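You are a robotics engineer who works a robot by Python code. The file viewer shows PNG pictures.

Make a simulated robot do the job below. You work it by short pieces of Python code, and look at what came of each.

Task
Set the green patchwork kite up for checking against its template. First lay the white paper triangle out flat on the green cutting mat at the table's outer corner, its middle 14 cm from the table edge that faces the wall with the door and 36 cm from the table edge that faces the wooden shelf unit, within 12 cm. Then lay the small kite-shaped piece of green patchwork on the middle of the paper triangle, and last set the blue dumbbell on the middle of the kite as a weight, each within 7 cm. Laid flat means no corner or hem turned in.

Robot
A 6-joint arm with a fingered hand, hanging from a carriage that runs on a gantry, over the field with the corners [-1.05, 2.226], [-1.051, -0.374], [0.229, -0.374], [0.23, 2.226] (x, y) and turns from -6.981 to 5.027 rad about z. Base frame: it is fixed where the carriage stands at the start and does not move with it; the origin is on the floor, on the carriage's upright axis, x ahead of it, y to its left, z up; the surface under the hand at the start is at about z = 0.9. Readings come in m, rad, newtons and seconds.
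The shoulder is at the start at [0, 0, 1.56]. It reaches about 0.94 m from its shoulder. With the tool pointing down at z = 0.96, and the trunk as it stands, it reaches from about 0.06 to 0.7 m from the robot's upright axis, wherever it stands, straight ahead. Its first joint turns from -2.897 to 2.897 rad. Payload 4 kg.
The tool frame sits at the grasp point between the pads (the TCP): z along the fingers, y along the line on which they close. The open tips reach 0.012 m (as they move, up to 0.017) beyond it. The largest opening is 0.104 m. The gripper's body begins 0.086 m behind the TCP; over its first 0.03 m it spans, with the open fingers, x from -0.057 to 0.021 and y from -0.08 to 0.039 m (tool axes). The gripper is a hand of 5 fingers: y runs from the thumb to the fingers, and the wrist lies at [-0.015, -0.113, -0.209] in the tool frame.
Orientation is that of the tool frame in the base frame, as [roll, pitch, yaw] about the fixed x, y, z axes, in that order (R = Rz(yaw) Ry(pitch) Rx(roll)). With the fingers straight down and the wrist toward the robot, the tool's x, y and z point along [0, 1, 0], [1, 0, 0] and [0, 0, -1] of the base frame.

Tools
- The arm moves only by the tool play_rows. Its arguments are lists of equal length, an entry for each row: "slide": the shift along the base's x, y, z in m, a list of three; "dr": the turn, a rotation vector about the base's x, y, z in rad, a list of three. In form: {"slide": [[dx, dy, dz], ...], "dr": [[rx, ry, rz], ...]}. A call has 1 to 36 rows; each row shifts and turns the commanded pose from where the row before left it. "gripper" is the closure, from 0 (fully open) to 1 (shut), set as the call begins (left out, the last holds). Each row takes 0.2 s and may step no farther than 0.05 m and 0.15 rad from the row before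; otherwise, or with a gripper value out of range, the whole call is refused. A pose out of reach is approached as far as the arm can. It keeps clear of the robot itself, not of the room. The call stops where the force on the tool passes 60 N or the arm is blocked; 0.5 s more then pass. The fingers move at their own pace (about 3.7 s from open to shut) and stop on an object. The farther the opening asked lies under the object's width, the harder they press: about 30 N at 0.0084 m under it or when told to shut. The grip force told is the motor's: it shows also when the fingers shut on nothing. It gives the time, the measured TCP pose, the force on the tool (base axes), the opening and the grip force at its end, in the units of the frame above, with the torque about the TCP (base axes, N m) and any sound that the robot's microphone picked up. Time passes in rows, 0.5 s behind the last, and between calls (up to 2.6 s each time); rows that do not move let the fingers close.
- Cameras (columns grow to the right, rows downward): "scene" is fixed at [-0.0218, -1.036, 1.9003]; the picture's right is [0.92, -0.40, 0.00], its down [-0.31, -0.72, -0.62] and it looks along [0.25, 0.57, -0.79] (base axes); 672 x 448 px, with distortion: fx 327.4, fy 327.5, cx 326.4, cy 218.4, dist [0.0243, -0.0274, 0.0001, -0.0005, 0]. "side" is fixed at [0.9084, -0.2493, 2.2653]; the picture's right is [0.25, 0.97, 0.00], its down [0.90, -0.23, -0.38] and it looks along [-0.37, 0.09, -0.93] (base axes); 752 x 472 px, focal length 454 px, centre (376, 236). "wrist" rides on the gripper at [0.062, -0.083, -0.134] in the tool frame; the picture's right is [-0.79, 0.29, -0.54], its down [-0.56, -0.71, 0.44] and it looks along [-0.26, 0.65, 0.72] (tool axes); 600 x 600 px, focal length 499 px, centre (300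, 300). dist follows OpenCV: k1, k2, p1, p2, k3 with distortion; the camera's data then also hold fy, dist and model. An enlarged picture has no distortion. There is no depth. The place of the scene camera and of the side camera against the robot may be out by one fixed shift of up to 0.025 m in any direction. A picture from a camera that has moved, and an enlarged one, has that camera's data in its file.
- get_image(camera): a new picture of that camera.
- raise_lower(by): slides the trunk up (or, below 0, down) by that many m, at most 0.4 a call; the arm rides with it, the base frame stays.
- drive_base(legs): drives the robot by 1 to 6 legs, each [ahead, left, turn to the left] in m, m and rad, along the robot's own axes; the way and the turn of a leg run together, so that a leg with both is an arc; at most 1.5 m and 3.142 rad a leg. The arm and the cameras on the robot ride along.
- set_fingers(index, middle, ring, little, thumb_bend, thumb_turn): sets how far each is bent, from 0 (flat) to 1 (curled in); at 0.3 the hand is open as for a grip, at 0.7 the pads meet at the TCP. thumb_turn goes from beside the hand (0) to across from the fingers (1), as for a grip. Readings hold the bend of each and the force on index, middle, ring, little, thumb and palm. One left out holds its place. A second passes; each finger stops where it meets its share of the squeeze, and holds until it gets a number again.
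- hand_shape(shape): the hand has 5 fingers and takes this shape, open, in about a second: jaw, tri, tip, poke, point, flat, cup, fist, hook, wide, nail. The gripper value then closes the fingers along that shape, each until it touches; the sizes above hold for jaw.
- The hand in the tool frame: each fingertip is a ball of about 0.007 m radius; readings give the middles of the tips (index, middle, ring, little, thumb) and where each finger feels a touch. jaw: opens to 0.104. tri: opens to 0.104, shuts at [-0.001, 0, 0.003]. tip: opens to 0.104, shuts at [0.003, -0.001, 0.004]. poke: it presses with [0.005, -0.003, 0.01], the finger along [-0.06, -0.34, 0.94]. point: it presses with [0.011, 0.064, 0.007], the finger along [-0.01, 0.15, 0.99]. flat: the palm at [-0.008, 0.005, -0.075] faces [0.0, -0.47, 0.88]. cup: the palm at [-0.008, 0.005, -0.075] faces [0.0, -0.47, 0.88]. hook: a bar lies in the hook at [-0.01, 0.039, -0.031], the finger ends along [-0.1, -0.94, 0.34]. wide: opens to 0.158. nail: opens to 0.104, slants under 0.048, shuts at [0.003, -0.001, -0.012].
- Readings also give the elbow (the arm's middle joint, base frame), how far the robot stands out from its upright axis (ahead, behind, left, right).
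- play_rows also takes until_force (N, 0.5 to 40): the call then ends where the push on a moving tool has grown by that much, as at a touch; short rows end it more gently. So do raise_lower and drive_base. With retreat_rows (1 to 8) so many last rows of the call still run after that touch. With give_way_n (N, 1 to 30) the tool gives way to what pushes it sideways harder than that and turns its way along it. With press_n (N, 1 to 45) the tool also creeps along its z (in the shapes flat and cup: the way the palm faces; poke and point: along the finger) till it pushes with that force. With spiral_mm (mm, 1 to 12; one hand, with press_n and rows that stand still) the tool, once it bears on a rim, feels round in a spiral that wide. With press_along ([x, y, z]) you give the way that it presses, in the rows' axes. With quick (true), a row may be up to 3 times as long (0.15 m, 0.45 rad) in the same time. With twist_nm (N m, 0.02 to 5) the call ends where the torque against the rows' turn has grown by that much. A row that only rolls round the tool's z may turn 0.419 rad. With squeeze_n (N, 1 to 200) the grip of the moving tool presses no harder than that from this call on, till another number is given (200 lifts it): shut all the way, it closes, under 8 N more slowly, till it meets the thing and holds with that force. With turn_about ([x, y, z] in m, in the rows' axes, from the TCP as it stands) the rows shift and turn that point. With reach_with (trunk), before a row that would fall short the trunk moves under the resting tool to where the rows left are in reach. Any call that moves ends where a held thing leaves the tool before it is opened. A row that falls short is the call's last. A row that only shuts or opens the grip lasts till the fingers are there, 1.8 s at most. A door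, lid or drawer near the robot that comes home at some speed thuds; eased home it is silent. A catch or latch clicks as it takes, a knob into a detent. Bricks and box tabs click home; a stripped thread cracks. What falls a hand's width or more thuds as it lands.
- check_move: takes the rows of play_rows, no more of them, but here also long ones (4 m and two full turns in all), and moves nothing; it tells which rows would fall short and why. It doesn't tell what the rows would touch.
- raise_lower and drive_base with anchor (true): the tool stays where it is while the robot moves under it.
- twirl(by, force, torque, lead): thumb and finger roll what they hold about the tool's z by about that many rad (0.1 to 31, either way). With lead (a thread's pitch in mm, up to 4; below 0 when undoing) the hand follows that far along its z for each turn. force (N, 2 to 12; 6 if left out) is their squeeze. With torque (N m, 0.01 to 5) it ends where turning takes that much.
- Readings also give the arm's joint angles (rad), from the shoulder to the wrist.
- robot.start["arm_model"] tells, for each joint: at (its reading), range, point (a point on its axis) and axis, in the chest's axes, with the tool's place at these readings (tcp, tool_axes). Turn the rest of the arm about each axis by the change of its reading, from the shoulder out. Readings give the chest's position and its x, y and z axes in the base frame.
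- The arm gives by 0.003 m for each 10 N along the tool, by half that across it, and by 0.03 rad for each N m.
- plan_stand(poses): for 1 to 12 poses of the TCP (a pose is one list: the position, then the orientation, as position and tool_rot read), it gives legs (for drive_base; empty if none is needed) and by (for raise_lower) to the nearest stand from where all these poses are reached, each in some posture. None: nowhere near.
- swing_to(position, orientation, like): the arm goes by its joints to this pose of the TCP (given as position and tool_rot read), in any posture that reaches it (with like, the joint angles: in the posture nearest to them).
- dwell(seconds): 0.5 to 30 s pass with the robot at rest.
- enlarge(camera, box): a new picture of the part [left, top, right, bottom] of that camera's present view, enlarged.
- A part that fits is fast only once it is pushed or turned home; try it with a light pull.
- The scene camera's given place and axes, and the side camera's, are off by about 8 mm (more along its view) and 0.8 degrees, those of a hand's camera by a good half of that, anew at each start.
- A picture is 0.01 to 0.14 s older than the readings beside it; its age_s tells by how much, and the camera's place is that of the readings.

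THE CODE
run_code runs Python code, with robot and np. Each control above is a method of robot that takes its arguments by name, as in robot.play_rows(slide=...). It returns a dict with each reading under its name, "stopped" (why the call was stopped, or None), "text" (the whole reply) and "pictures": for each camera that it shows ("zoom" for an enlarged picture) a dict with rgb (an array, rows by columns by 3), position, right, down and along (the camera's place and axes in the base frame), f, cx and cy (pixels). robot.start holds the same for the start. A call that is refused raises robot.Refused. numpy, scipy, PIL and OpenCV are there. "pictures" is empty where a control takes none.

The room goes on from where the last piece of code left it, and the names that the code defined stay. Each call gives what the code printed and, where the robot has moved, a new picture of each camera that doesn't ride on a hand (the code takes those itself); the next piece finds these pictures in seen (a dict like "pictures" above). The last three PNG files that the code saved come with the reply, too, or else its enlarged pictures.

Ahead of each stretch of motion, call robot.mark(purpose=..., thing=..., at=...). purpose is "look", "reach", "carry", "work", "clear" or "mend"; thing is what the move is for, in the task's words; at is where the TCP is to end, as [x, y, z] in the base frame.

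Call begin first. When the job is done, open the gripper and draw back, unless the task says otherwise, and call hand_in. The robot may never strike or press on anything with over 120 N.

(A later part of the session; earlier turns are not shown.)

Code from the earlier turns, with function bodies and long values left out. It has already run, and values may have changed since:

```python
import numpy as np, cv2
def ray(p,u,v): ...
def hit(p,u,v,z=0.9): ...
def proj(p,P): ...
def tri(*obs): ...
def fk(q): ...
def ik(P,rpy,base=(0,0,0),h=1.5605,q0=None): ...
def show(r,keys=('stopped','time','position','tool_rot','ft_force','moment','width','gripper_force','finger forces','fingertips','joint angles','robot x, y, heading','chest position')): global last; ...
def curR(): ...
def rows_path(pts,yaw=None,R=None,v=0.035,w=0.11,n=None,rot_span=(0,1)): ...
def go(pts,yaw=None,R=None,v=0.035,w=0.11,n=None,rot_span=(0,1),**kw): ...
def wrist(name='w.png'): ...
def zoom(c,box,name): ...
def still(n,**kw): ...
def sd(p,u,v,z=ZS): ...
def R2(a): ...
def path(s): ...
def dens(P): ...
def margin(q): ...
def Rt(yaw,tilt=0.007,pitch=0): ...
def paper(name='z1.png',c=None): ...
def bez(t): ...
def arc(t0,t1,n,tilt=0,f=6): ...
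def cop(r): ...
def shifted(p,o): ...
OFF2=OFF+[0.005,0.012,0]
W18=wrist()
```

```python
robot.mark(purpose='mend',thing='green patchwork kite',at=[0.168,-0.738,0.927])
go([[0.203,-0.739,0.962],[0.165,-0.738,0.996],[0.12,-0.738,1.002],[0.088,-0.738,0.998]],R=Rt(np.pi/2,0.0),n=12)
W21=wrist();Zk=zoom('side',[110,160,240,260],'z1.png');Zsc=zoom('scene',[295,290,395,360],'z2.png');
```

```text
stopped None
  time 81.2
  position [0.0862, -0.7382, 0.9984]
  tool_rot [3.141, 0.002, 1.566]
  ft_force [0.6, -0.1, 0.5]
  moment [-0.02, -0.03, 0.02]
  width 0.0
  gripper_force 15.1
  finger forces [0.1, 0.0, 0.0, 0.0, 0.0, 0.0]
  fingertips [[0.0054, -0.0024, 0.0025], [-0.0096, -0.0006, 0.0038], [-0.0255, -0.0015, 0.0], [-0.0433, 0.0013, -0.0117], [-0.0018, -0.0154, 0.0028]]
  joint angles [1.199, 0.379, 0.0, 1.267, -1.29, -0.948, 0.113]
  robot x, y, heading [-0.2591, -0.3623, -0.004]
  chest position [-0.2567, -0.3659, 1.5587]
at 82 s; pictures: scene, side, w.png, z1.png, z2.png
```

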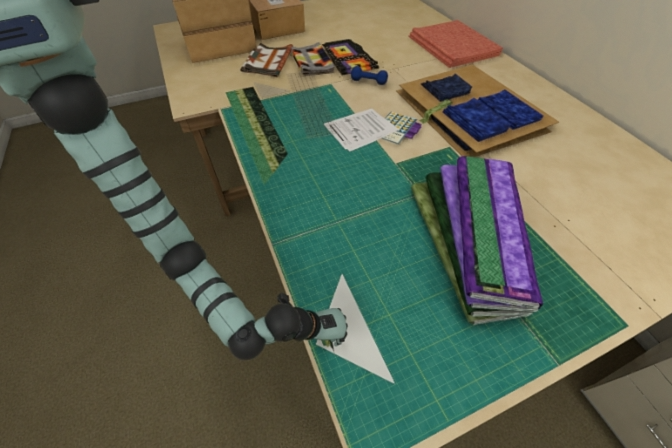

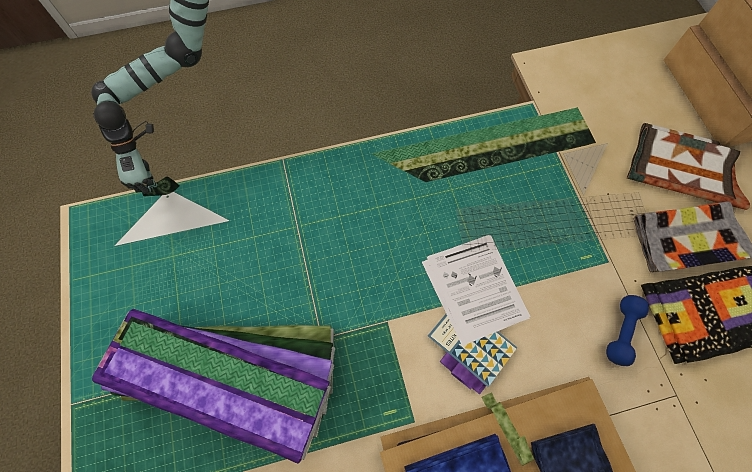

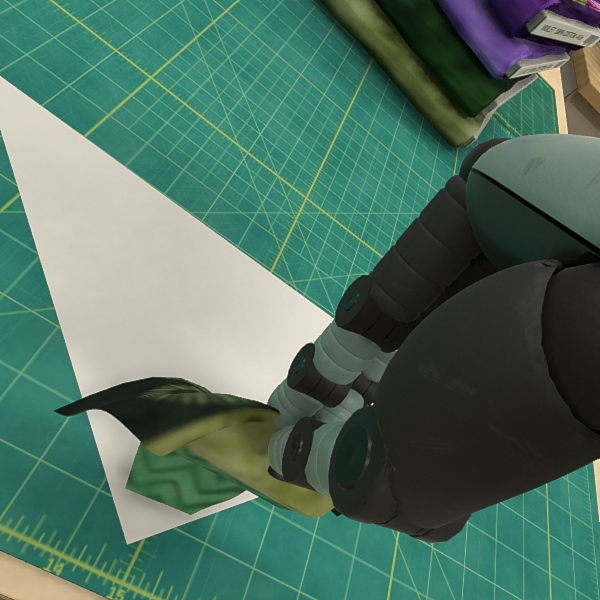

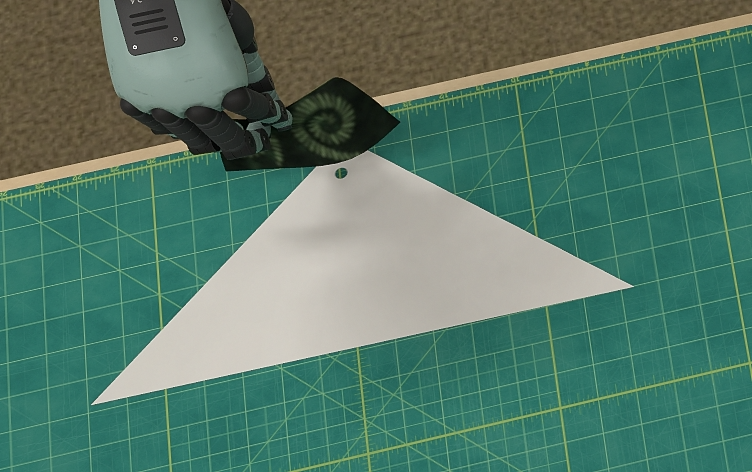

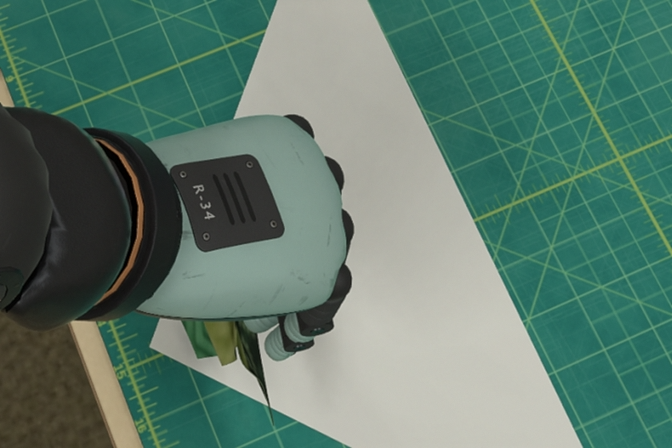

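```python
robot.mark(purpose='carry',thing='green patchwork kite',at=[0.168,-0.738,0.927])
go([[0.098,-0.738,0.984],[0.125,-0.738,0.969],[0.147,-0.738,0.963],[0.141,-0.738,0.956],[0.118,-0.738,0.951],[0.108,-0.738,0.941]],R=Rt(np.pi/2,0.1),n=16,rot_span=(0.3,0.8))
W22=wrist();Zk=zoom('side',[110,160,240,260],'z1.png');Zsc=zoom('scene',[295,290,395,360],'z2.png');
```

```text
stopped None
  time 85.3
  position [0.1095, -0.7378, 0.9393]
  tool_rot [3.046, 0.001, 1.57]
  ft_force [0.5, -0.3, -0.1]
  moment [0.02, 0.03, 0.0]
  width 0.0
  gripper_force 14.8
  finger forces [0.1, 0.1, 0.0, 0.2, 0.0, 0.1]
  fingertips [[0.0054, -0.0024, 0.0025], [-0.0096, -0.0006, 0.0038], [-0.0255, -0.0015, 0.0], [-0.0433, 0.0013, -0.0117], [-0.0018, -0.0154, 0.0028]]
  joint angles [1.173, 0.368, 0.0, 1.033, -1.021, -0.752, -0.216]
  robot x, y, heading [-0.2591, -0.3623, -0.004]
  chest position [-0.2567, -0.3659, 1.5587]
at 85 s; pictures: scene, side, w.png, z1.png, z2.png
```

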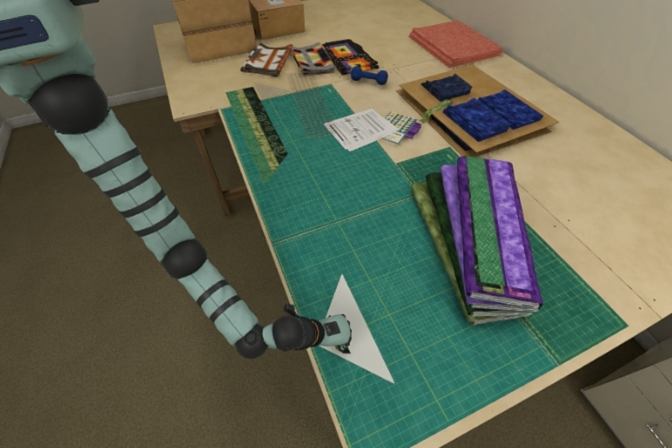

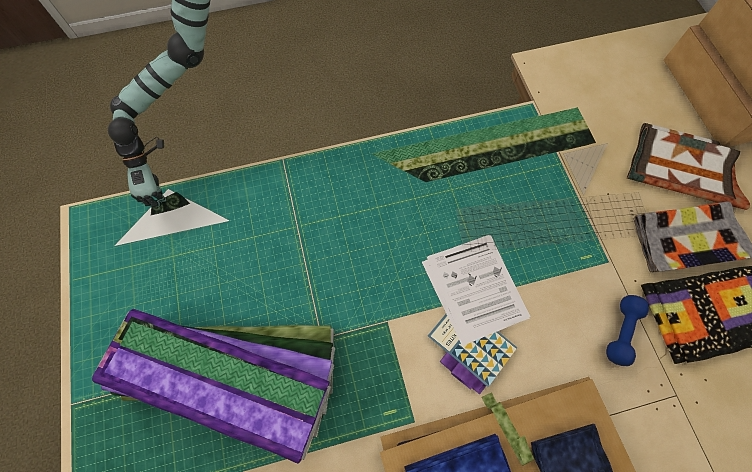

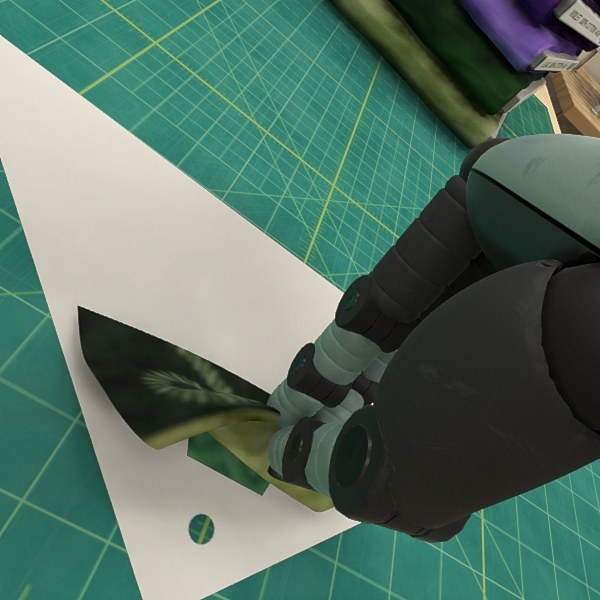

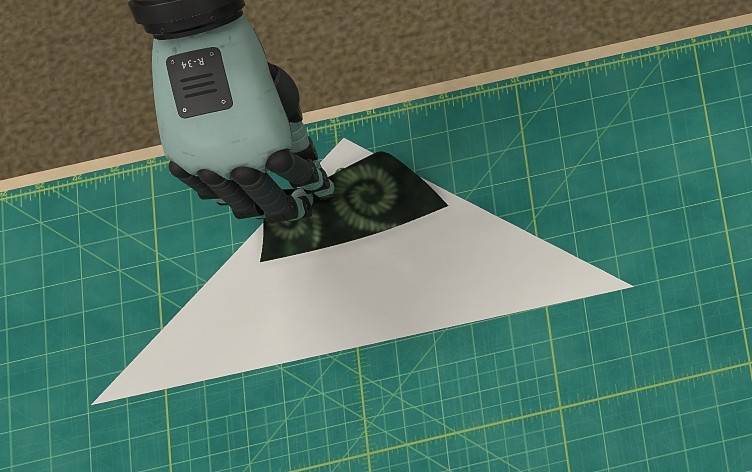

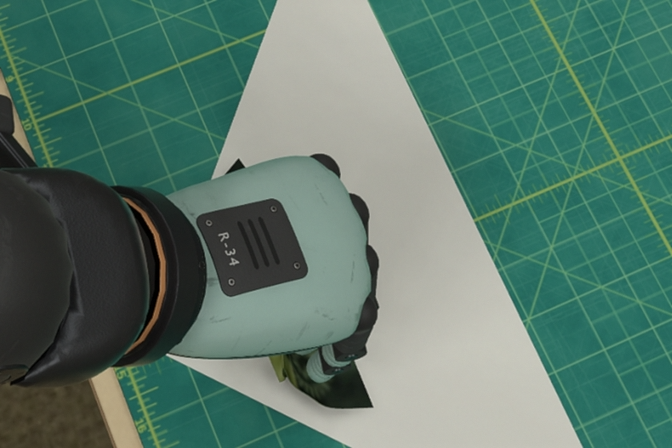

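```python
print([hit(W22,*q,0.904) for q in [(78,305),(187,455),(263,495)]])
go([[0.113,-0.738,0.933],[0.125,-0.738,0.9305],[0.158,-0.738,0.9305]],R=Rt(np.pi/2,0.1),n=9)
W23=wrist();Zk=zoom('side',[110,160,240,260],'z1.png');Zsc=zoom('scene',[295,290,395,360],'z2.png');
```

```text
[array([ 0.1187, -0.6621,  0.904 ]), array([ 0.0904, -0.721 ,  0.904 ]), array([ 0.0914, -0.7532,  0.904 ])]
  stopped None
  time 87.4
  position [0.1582, -0.7368, 0.9313]
  tool_rot [3.037, -0.005, 1.571]
  ft_force [-0.1, 0.3, -0.5]
  moment [-0.03, 0.02, -0.01]
  width 0.0
  gripper_force 15.1
  finger forces [0.0, 0.1, 0.1, 0.1, 0.1, 0.0]
  fingertips [[0.0054, -0.0024, 0.0025], [-0.0096, -0.0006, 0.0038], [-0.0255, -0.0015, 0.0], [-0.0433, 0.0013, -0.0117], [-0.0018, -0.0154, 0.0028]]
  joint angles [1.068, 0.452, 0.0, 0.864, -0.88, -0.677, -0.283]
  robot x, y, heading [-0.2591, -0.3623, -0.004]
  chest position [-0.2567, -0.3658, 1.5587]
at 87 s; pictures: scene, side, w.png, z1.png, z2.png
```

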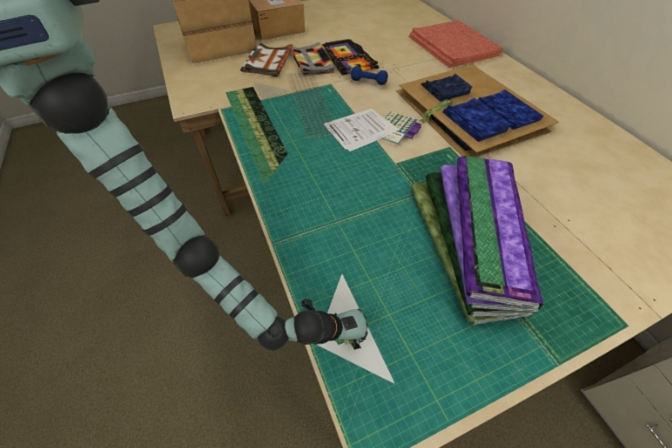

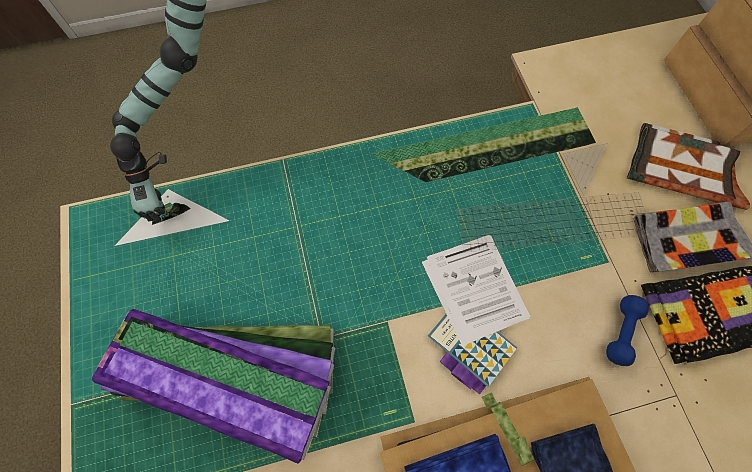

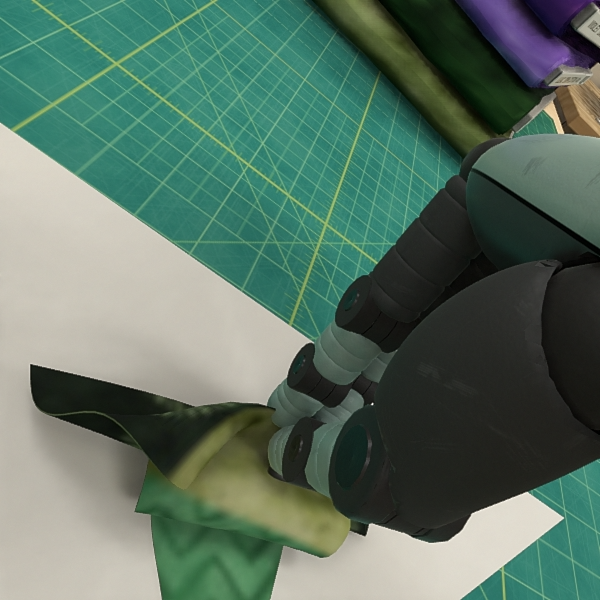

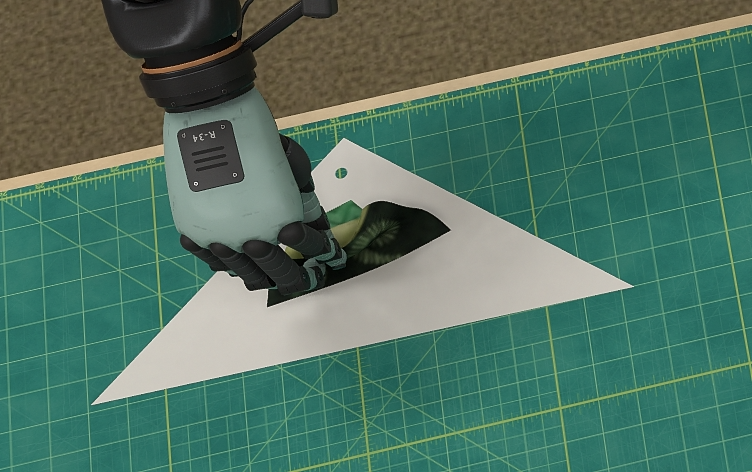

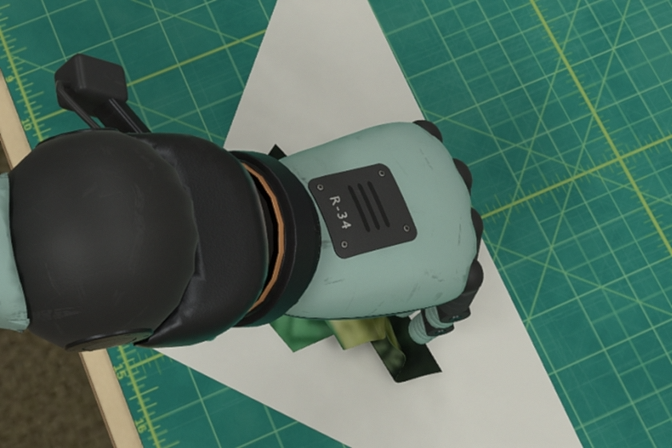

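```python
go([[0.146,-0.737,0.927],[0.143,-0.737,0.922],[0.152,-0.737,0.9205],[0.178,-0.738,0.9205]],R=Rt(np.pi/2,0.04),n=12,until_force=4)
W24=wrist();Zk=zoom('side',[110,160,240,260],'z1.png');Zsc=zoom('scene',[305,290,405,360],'z2.png');
```

```text
stopped None
  time 90.3
  position [0.1784, -0.7382, 0.9216]
  tool_rot [3.099, 0.01, 1.572]
  ft_force [0.1, -0.2, 0.4]
  moment [0.03, 0.0, 0.02]
  width 0.0
  gripper_force 15.6
  finger forces [0.0, 0.1, 0.1, 0.0, 0.0, 0.0]
  fingertips [[0.0054, -0.0024, 0.0025], [-0.0096, -0.0006, 0.0038], [-0.0255, -0.0015, 0.0], [-0.0433, 0.0013, -0.0117], [-0.0018, -0.0154, 0.0028]]
  joint angles [0.997, 0.51, 0.0, 0.763, -0.761, -0.691, -0.337]
  robot x, y, heading [-0.2591, -0.3623, -0.004]
  chest position [-0.2567, -0.3658, 1.5587]
at 90 s; pictures: scene, side, w.png, z1.png, z2.png
```

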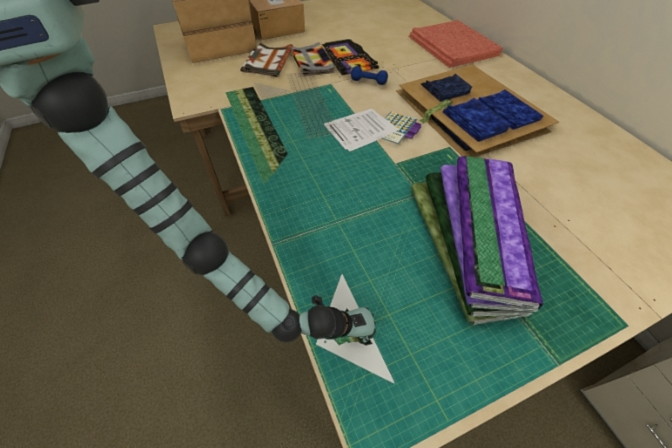

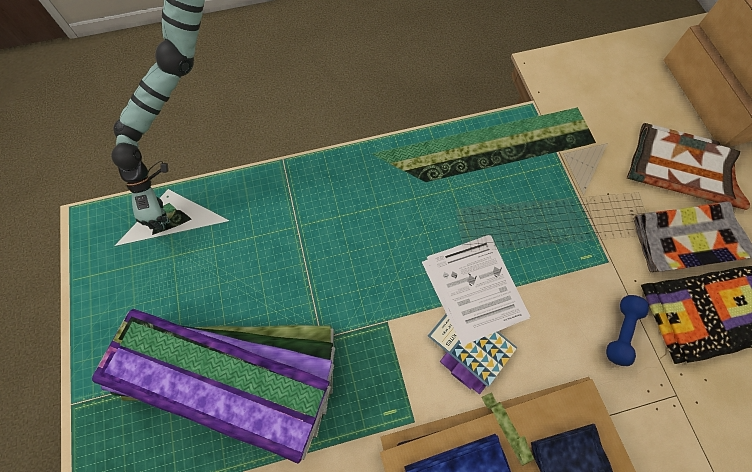

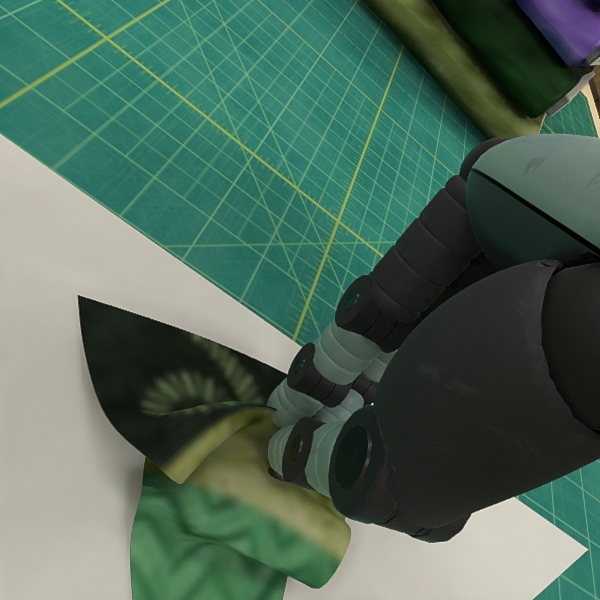

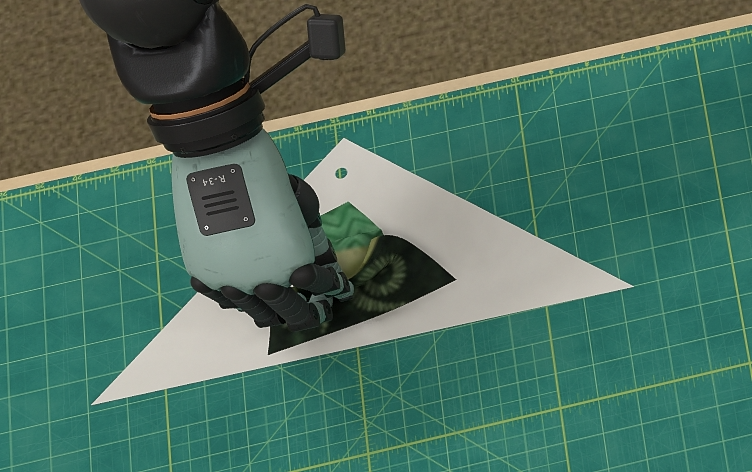

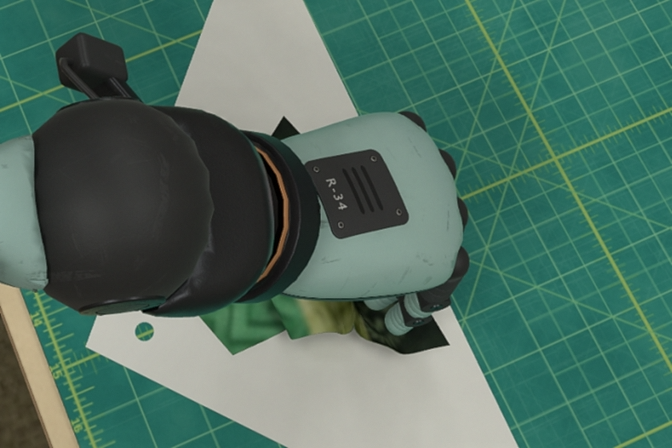

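```python
robot.mark(purpose='clear',thing='green patchwork kite',at=[0.149,-0.738,0.932])
r=robot.play_rows(slide=[[0,0,0],[0,0,0],[-0.002,0,0.002],[-0.004,0,0.004],[-0.005,0,0.004],[-0.005,0,0.001],[-0.005,0,0],[-0.005,0,0],[-0.003,0,0]],dr=[[0,0,0]]*3+[[0,0.0055,0]]*6,gripper=0.47);show(r)
W25=wrist();Zk=zoom('side',[110,160,240,260],'z1.png');Zsc=zoom('scene',[305,290,405,360],'z2.png');
```

```text
stopped None
  time 93.4
  position [0.1486, -0.7404, 0.9316]
  tool_rot [3.134, 0.004, 1.57]
  ft_force [0.5, 0.9, -0.3]
  moment [0.04, 0.0, 0.02]
  width 0.055
  gripper_force 0.1
  finger forces [0.0, 0.1, 0.0, 0.0, 0.0, 0.1]
  fingertips [[0.0091, 0.0347, 0.0035], [-0.01, 0.0336, 0.0046], [-0.0289, 0.0346, -0.0002], [-0.0501, 0.0353, -0.012], [0.0, -0.0361, 0.0024]]
  joint angles [1.047, 0.454, 0.0, 0.913, -0.852, -0.798, -0.262]
  robot x, y, heading [-0.2591, -0.3623, -0.004]
  chest position [-0.2567, -0.3659, 1.5587]
at 93 s; pictures: scene, side, w.png, z1.png, z2.png
```

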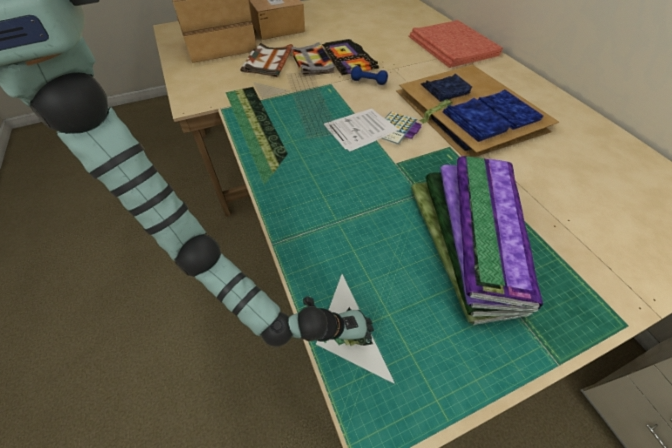

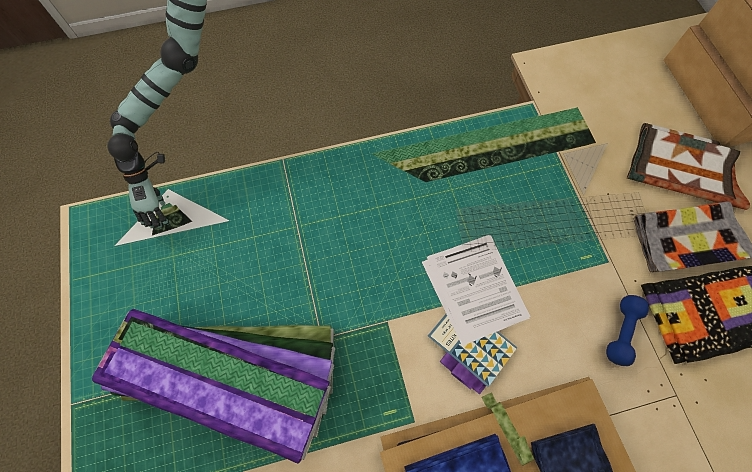

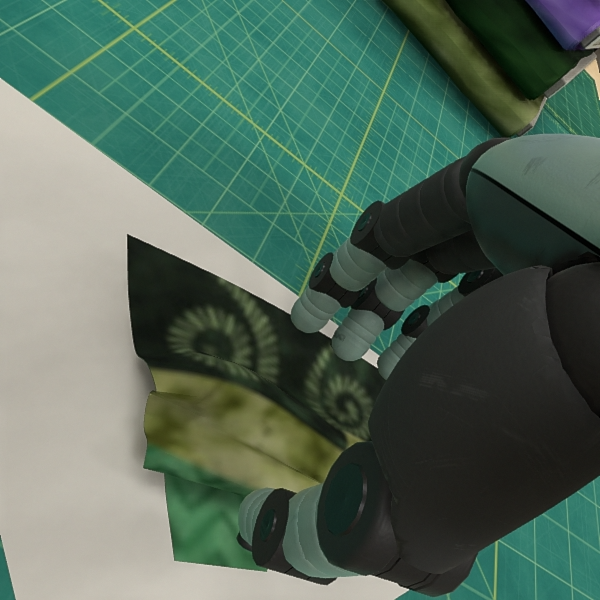

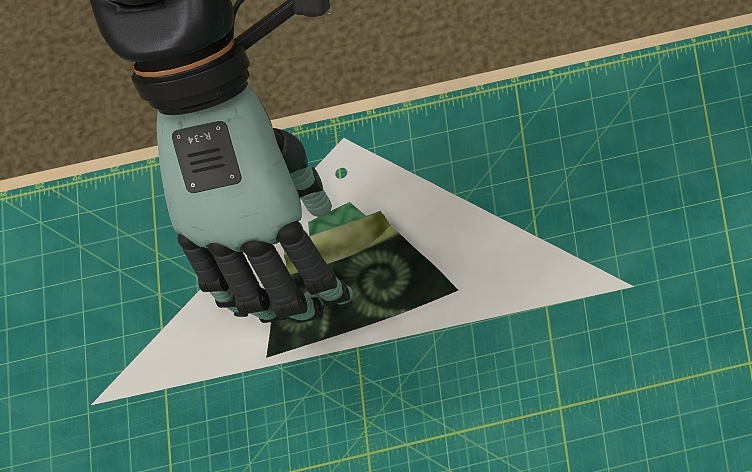

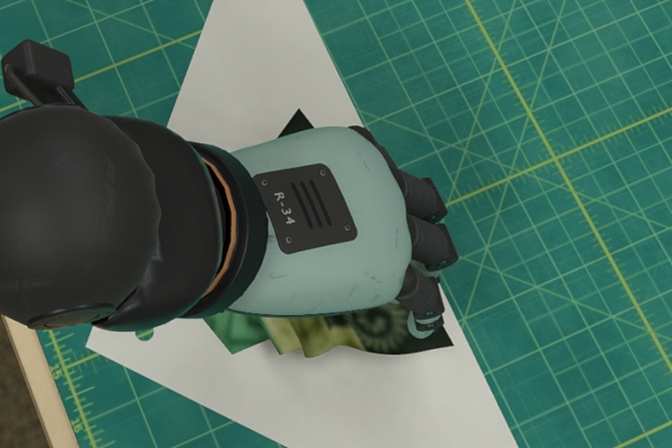

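```python
print([hit(W25,*q,0.904) for q in [(127,234),(175,560),(267,572),(375,368)]],tri((W25,144,467),(shifted(Zk,OFF2),381,211)))
robot.mark(purpose='work',thing='green patchwork kite',at=[0.124,-0.741,0.915])
go([[0.139,-0.741,0.927],[0.1375,-0.741,0.9165]],R=Rt(np.pi/2+0.06,0.008),n=6,until_force=3,gripper=0.44)
r=still(7,press_n=7);print('cop',cop(r))
W26=wrist();Zk=zoom('side',[110,160,240,260],'z1.png');Zsc=zoom('scene',[305,290,405,360],'z2.png');
```

```text
[array([ 0.1875, -0.661 ,  0.904 ]), array([ 0.0959, -0.7311,  0.904 ]), array([ 0.1047, -0.7619,  0.904 ]), array([ 0.2043, -0.7842,  0.904 ])] (array([ 0.1142, -0.7096,  0.9078]), [0.0008643631375472627, 0.0008643631375473916])
  stopped None
  time 95.0
  position [0.1376, -0.7398, 0.9172]
  tool_rot [3.134, 0.004, 1.634]
  ft_force [0.4, 0.6, -0.7]
  moment [-0.01, -0.01, 0.02]
  width 0.0578
  gripper_force 0.1
  finger forces [0.1, 0.0, 0.1, 0.1, 0.1, 0.1]
  fingertips [[0.0091, 0.0347, 0.0035], [-0.0098, 0.0364, 0.0041], [-0.0285, 0.0363, -0.0006], [-0.0518, 0.0361, -0.0122], [-0.0003, -0.0367, 0.0035]]
  joint angles [1.073, 0.482, 0.0, 0.806, -0.866, -0.763, -0.365]
  robot x, y, heading [-0.2591, -0.3623, -0.004]
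  chest position [-0.2567, -0.3659, 1.5587]

  stopped None
  time 96.7
  position [0.1375, -0.7415, 0.9135]
  tool_rot [3.135, 0.009, 1.635]
  ft_force [-1.3, 1.1, 8.6]
  moment [-0.02, -0.12, 0.02]
  width 0.0585
  gripper_force 0.0
  finger forces [0.0, 0.1, 0.0, 0.1, 0.0, 0.0]
  fingertips [[0.0089, 0.0372, 0.004], [-0.0098, 0.0364, 0.0041], [-0.0285, 0.0363, -0.0006], [-0.0518, 0.0361, -0.0122], [0.0003, -0.0385, 0.0028]]
  joint angles [1.072, 0.485, 0.0, 0.791, -0.853, -0.754, -0.38]
  robot x, y, heading [-0.2591, -0.3623, -0.004]
  chest position [-0.2566, -0.366, 1.5588]

cop 0.015395848655918802
at 97 s; pictures: scene, side, w.png, z1.png, z2.png
```

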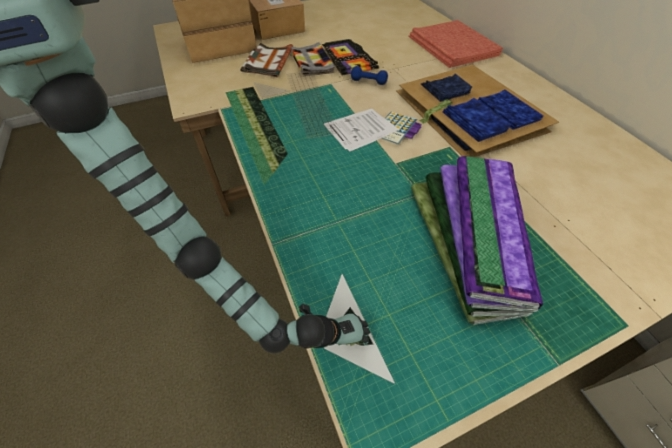

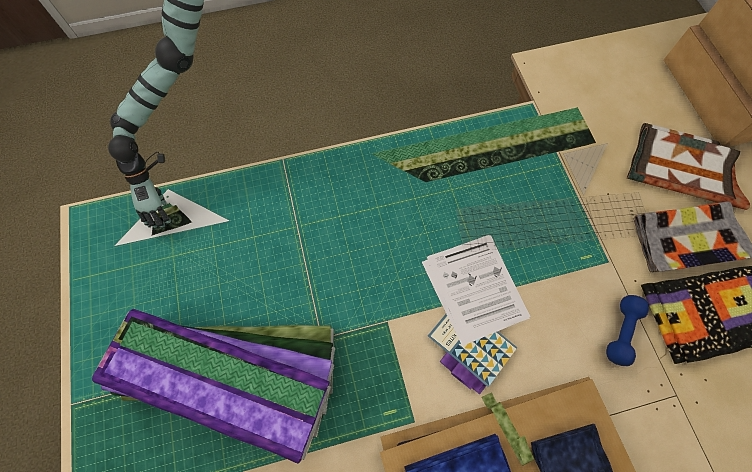

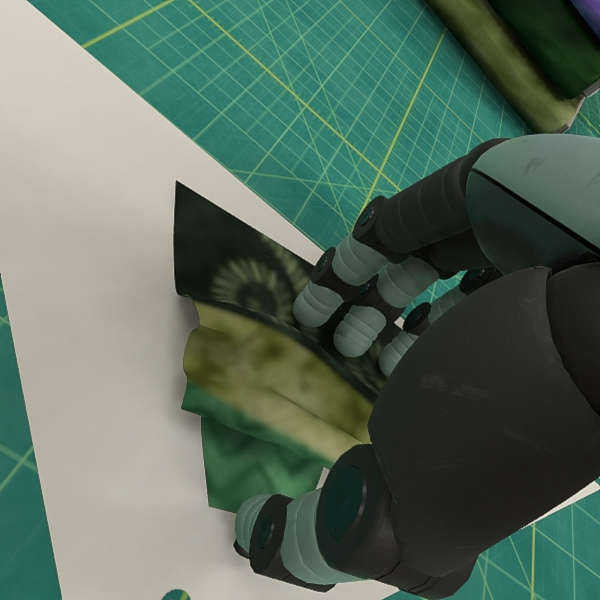

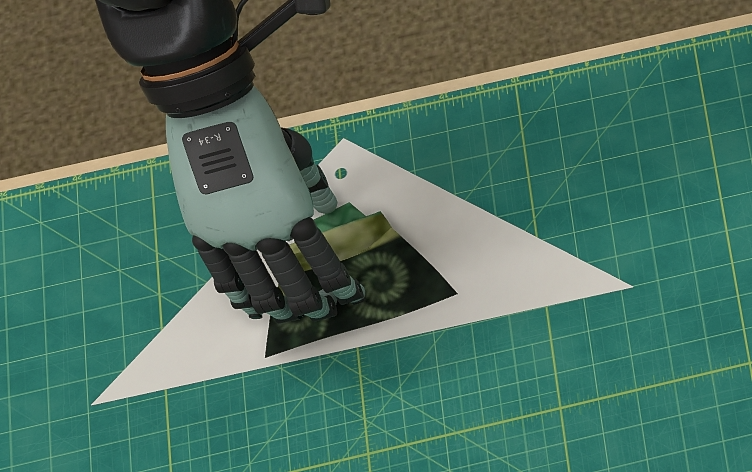

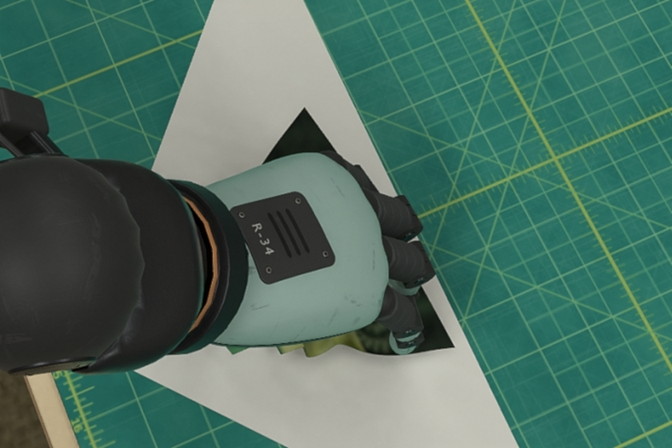

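```python
r=robot.play_rows(slide=[[0,0,0.005],[0.005,0,0.002],[0.006,0,0],[0.001,0,-0.003],[0,0,-0.002]],dr=[[0,0,0],[0,-0.003,0]]+[[0,0,0]]*3);show(r)
r=still(5,press_n=7);print('cop',cop(r))
Wa=wrist('w0.png')
if abs(cop(r))<0.03 and r['ft_force'][2]>3:
    r=robot.play_rows(slide=[[-0.0025,0,0]]*3,dr=[[0,-0.001,0]]*3,press_n=7,gripper=0.27);show(r);print('cop',cop(r))
W27=wrist();Zk=zoom('side',[110,160,240,260],'z1.png')
```

```text
stopped None
  time 97.9
  position [0.1506, -0.7407, 0.9157]
  tool_rot [3.132, 0.005, 1.633]
  ft_force [-0.4, 0.1, 1.9]
  moment [-0.02, 0.03, 0.02]
  width 0.0598
  gripper_force 0.1
  finger forces [0.1, 0.0, 0.0, 0.1, 0.0, 0.1]
  fingertips [[0.0088, 0.0364, 0.0043], [-0.0098, 0.0364, 0.0041], [-0.0285, 0.0363, -0.0006], [-0.0518, 0.0361, -0.0122], [-0.0001, -0.0367, 0.003]]
  joint angles [1.047, 0.51, 0.0, 0.75, -0.826, -0.738, -0.387]
  robot x, y, heading [-0.2591, -0.3623, -0.004]
  chest position [-0.2567, -0.3659, 1.5588]

  stopped None
  time 99.2
  position [0.1506, -0.7409, 0.9155]
  tool_rot [3.133, 0.005, 1.633]
  ft_force [-0.5, 1.3, 5.9]
  moment [0.04, 0.15, 0.0]
  width 0.0597
  gripper_force 0.1
  finger forces [0.1, 0.0, 0.0, 0.0, 0.1, 0.0]
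  fingertips [[0.0088, 0.0364, 0.0043], [-0.0098, 0.0364, 0.0041], [-0.0285, 0.0363, -0.0006], [-0.0518, 0.0361, -0.0122], [-0.0001, -0.0367, 0.003]]
  joint angles [1.047, 0.511, 0.0, 0.749, -0.826, -0.738, -0.387]
  robot x, y, heading [-0.2591, -0.3623, -0.004]
  chest position [-0.2566, -0.3659, 1.5587]

cop -0.024164707805201774
  stopped None
  time 100.5
  position [0.1415, -0.7403, 0.9135]
  tool_rot [3.129, 0.0, 1.632]
  ft_force [-1.4, 0.2, 6.0]
  moment [-0.02, 0.27, 0.0]
  width 0.0775
  gripper_force 14.1
  finger forces [0.0, 0.0, 0.0, 0.0, 0.1, 0.1]
  fingertips [[0.0093, 0.0431, 0.0037], [-0.0096, 0.048, 0.0038], [-0.0302, 0.0428, 0.0005], [-0.0518, 0.0391, -0.0114], [-0.0005, -0.0469, 0.0033]]
  joint angles [1.065, 0.499, 0.0, 0.763, -0.846, -0.74, -0.384]
  robot x, y, heading [-0.2591, -0.3623, -0.004]
  chest position [-0.2567, -0.3661, 1.5587]

cop -0.04238082275721527
at 101 s; pictures: scene, side, w0.png, w.png, z1.png
```

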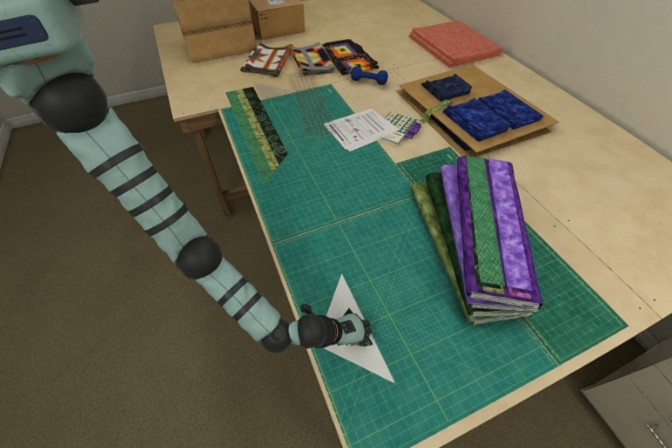

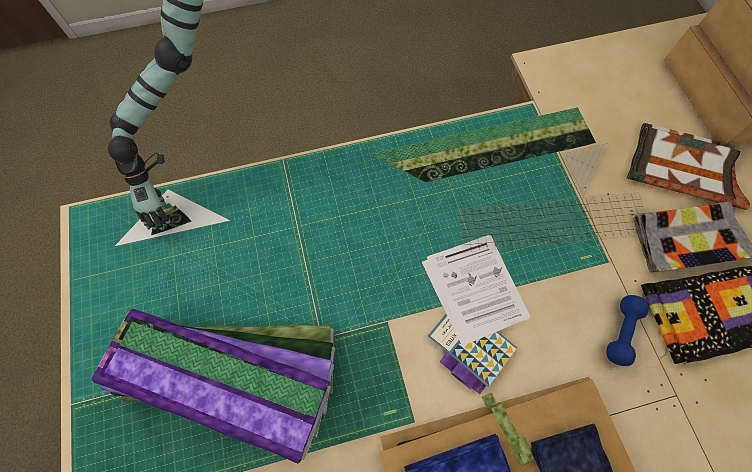

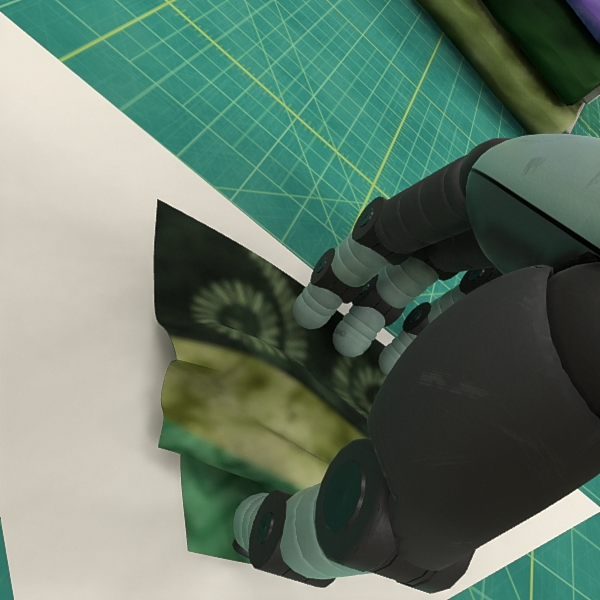

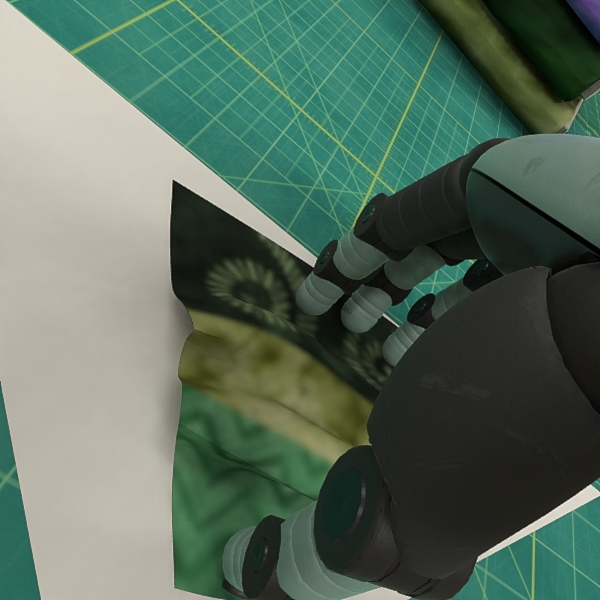

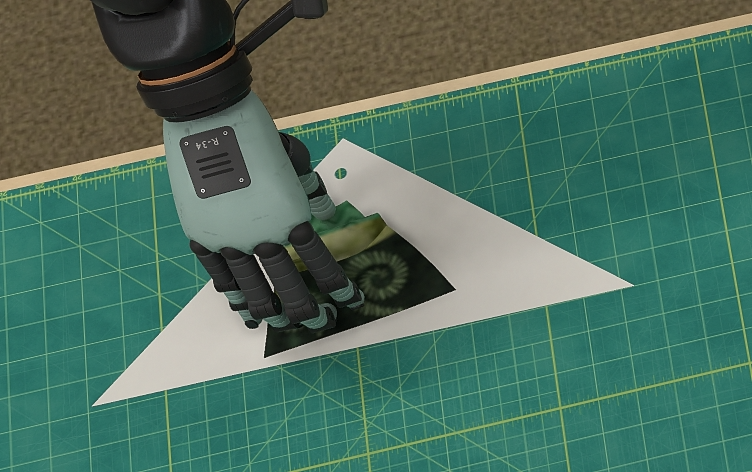

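```python
print(W27['age_s'],Zk['age_s'],hit(Wa,187,550,0.904),hit(W27,175,589,0.904),hit(Wa,157,199,0.904),hit(W27,173,180,0.904))
W28=wrist();Zk=zoom('side',[110,160,240,260],'z1.png');Zsc=zoom('scene',[305,290,405,360],'z2.png');print(W27['position'],W28['position'])
```

```text
0.014 0.046 [ 0.0968 -0.7336  0.904 ] [ 0.079  -0.7341  0.904 ] [ 0.1916 -0.6639  0.904 ] [ 0.1967 -0.6621  0.904 ]
[ 0.0528 -0.6856  1.0471] [ 0.053  -0.6853  1.0469]
at 101 s; pictures: w.png, z1.png, z2.png
```

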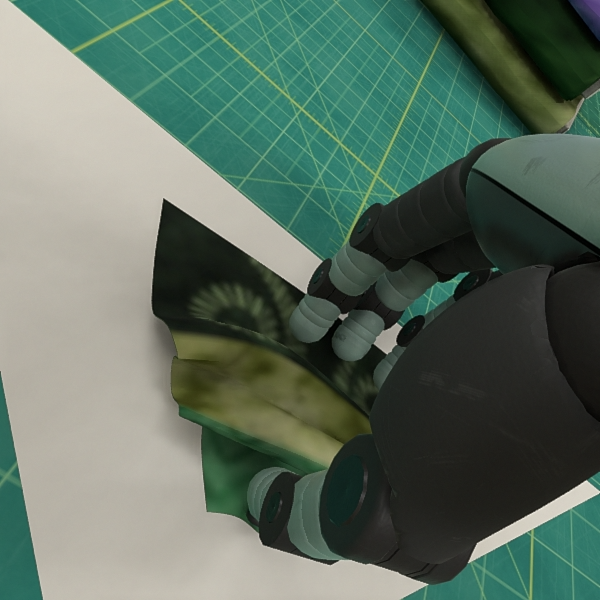

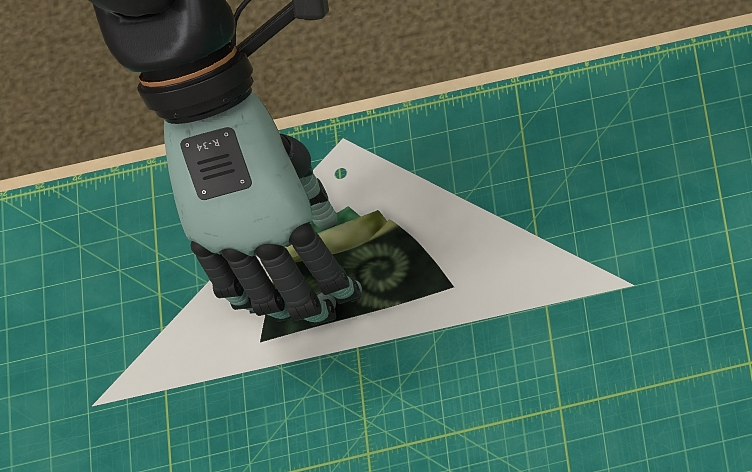

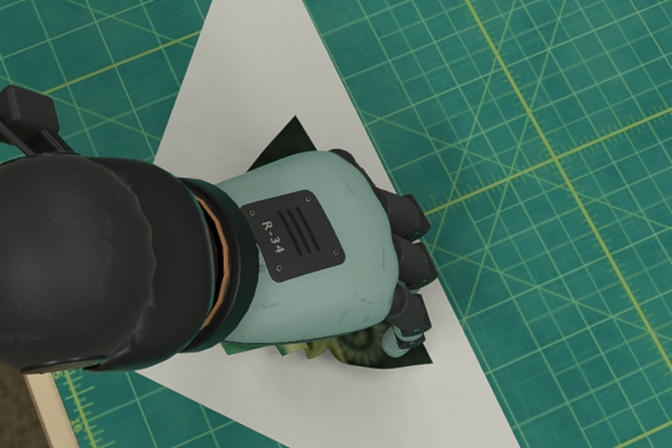

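```python
r=robot.dwell(seconds=0.5);show(r);print('cop',cop(r));print(r['text'])
```

```text
stopped None
  time 101.8
  position [0.1414, -0.7408, 0.9139]
  tool_rot [3.133, 0.003, 1.633]
  ft_force [0.5, -0.6, 6.9]
  moment [0.01, 0.24, 0.04]
  width 0.0481
  gripper_force 1.2
  finger forces [0.1, 0.0, 0.0, 0.0, 0.0, 0.1]
  fingertips [[0.0083, 0.03, 0.003], [-0.0106, 0.0328, 0.0051], [-0.0278, 0.0258, 0.0004], [-0.0494, 0.0277, -0.0126], [0.0001, -0.0301, 0.0029]]
  joint angles [1.065, 0.499, 0.0, 0.766, -0.845, -0.745, -0.384]
  robot x, y, heading [-0.2591, -0.3623, -0.004]
  chest position [-0.2566, -0.3661, 1.5587]

cop -0.03554541383554906
time: 101.8
position: [0.1414, -0.7408, 0.9139]
tool_rot: [3.133, 0.003, 1.633]
ft_force: [0.5, -0.6, 6.9]
mean force: [-1.26, 0.31, 5.89]
moment: [0.01, 0.24, 0.04]
width: 0.0481
gripper_force: 1.2
shape: jaw
bend: [0.53, 0.5, 0.55, 0.55, 0.52, 1.0]
finger forces: [0.1, 0.0, 0.0, 0.0, 0.0, 0.1]
fingertips: [[0.0083, 0.03, 0.003], [-0.0106, 0.0328, 0.0051], [-0.0278, 0.0258, 0.0004], [-0.0494, 0.0277, -0.0126], [0.0001, -0.0301, 0.0029]]
joint angles: [1.065, 0.499, 0.0, 0.766, -0.845, -0.745, -0.384]
elbow: [-0.1566, -0.5532, 1.251]
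trunk travel left (down, up): [-0.51, 0.088]
robot x, y, heading: [-0.2591, -0.3623, -0.004]
stands out: [0.468, 0.096, 0.097, 0.447]
chest position: [-0.2566, -0.3661, 1.5587]
chest axes: [[1.0, -0.0036, 0.0002], [0.0036, 1.0, -0.0003], [-0.0002, 0.0003, 1.0]]
stops so far: 1, the hardest at 90 N
at 102 s; pictures: scene, side
```

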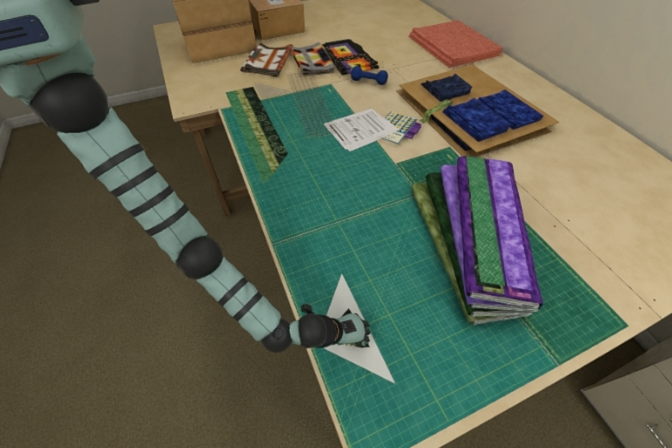

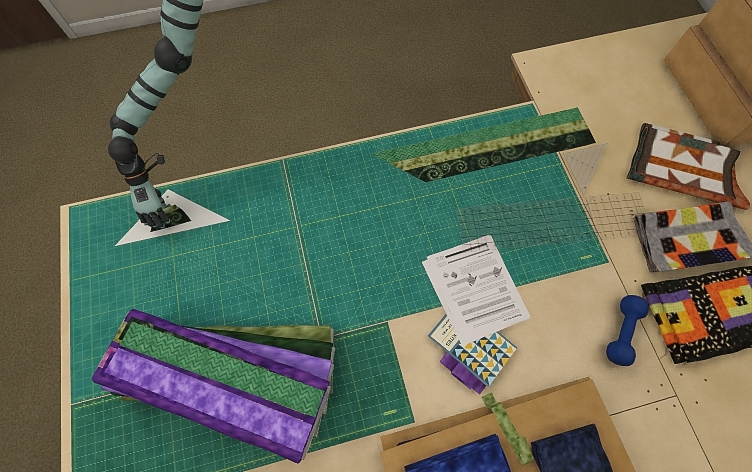

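```python
sl=[[-0.0007,0,-0.0001]]*12+[[0,0,0.004],[0,0,0.01],[0,0,0.012]]
dr=[[0,0.003,0]]+[[0,0,0]]*4+[[0,-0.0005,0]]*6+[[0,0,0]]*4
r=robot.play_rows(slide=sl,dr=dr,gripper=0.0);show(r)
W29=wrist();Zk=zoom('side',[110,160,240,260],'z1.png');Zsc=zoom('scene',[305,290,405,360],'z2.png')
```

```text
stopped None
  time 105.8
  position [0.1335, -0.7409, 0.9353]
  tool_rot [3.129, -0.002, 1.636]
  ft_force [0.7, -0.2, -0.2]
  moment [0.06, -0.02, 0.03]
  width 0.1024
  gripper_force 0.0
  finger forces [0.0, 0.0, 0.0, 0.0, 0.1, 0.0]
  fingertips [[0.0114, 0.0572, 0.0028], [-0.0099, 0.0581, 0.004], [-0.0302, 0.0591, -0.0008], [-0.054, 0.0534, -0.0181], [-0.0002, -0.0601, 0.0016]]
  joint angles [1.094, 0.466, 0.0, 0.895, -0.951, -0.808, -0.276]
  robot x, y, heading [-0.2591, -0.3623, -0.004]
  chest position [-0.2567, -0.3659, 1.5587]
at 106 s; pictures: scene, side, w.png, z1.png, z2.png
```

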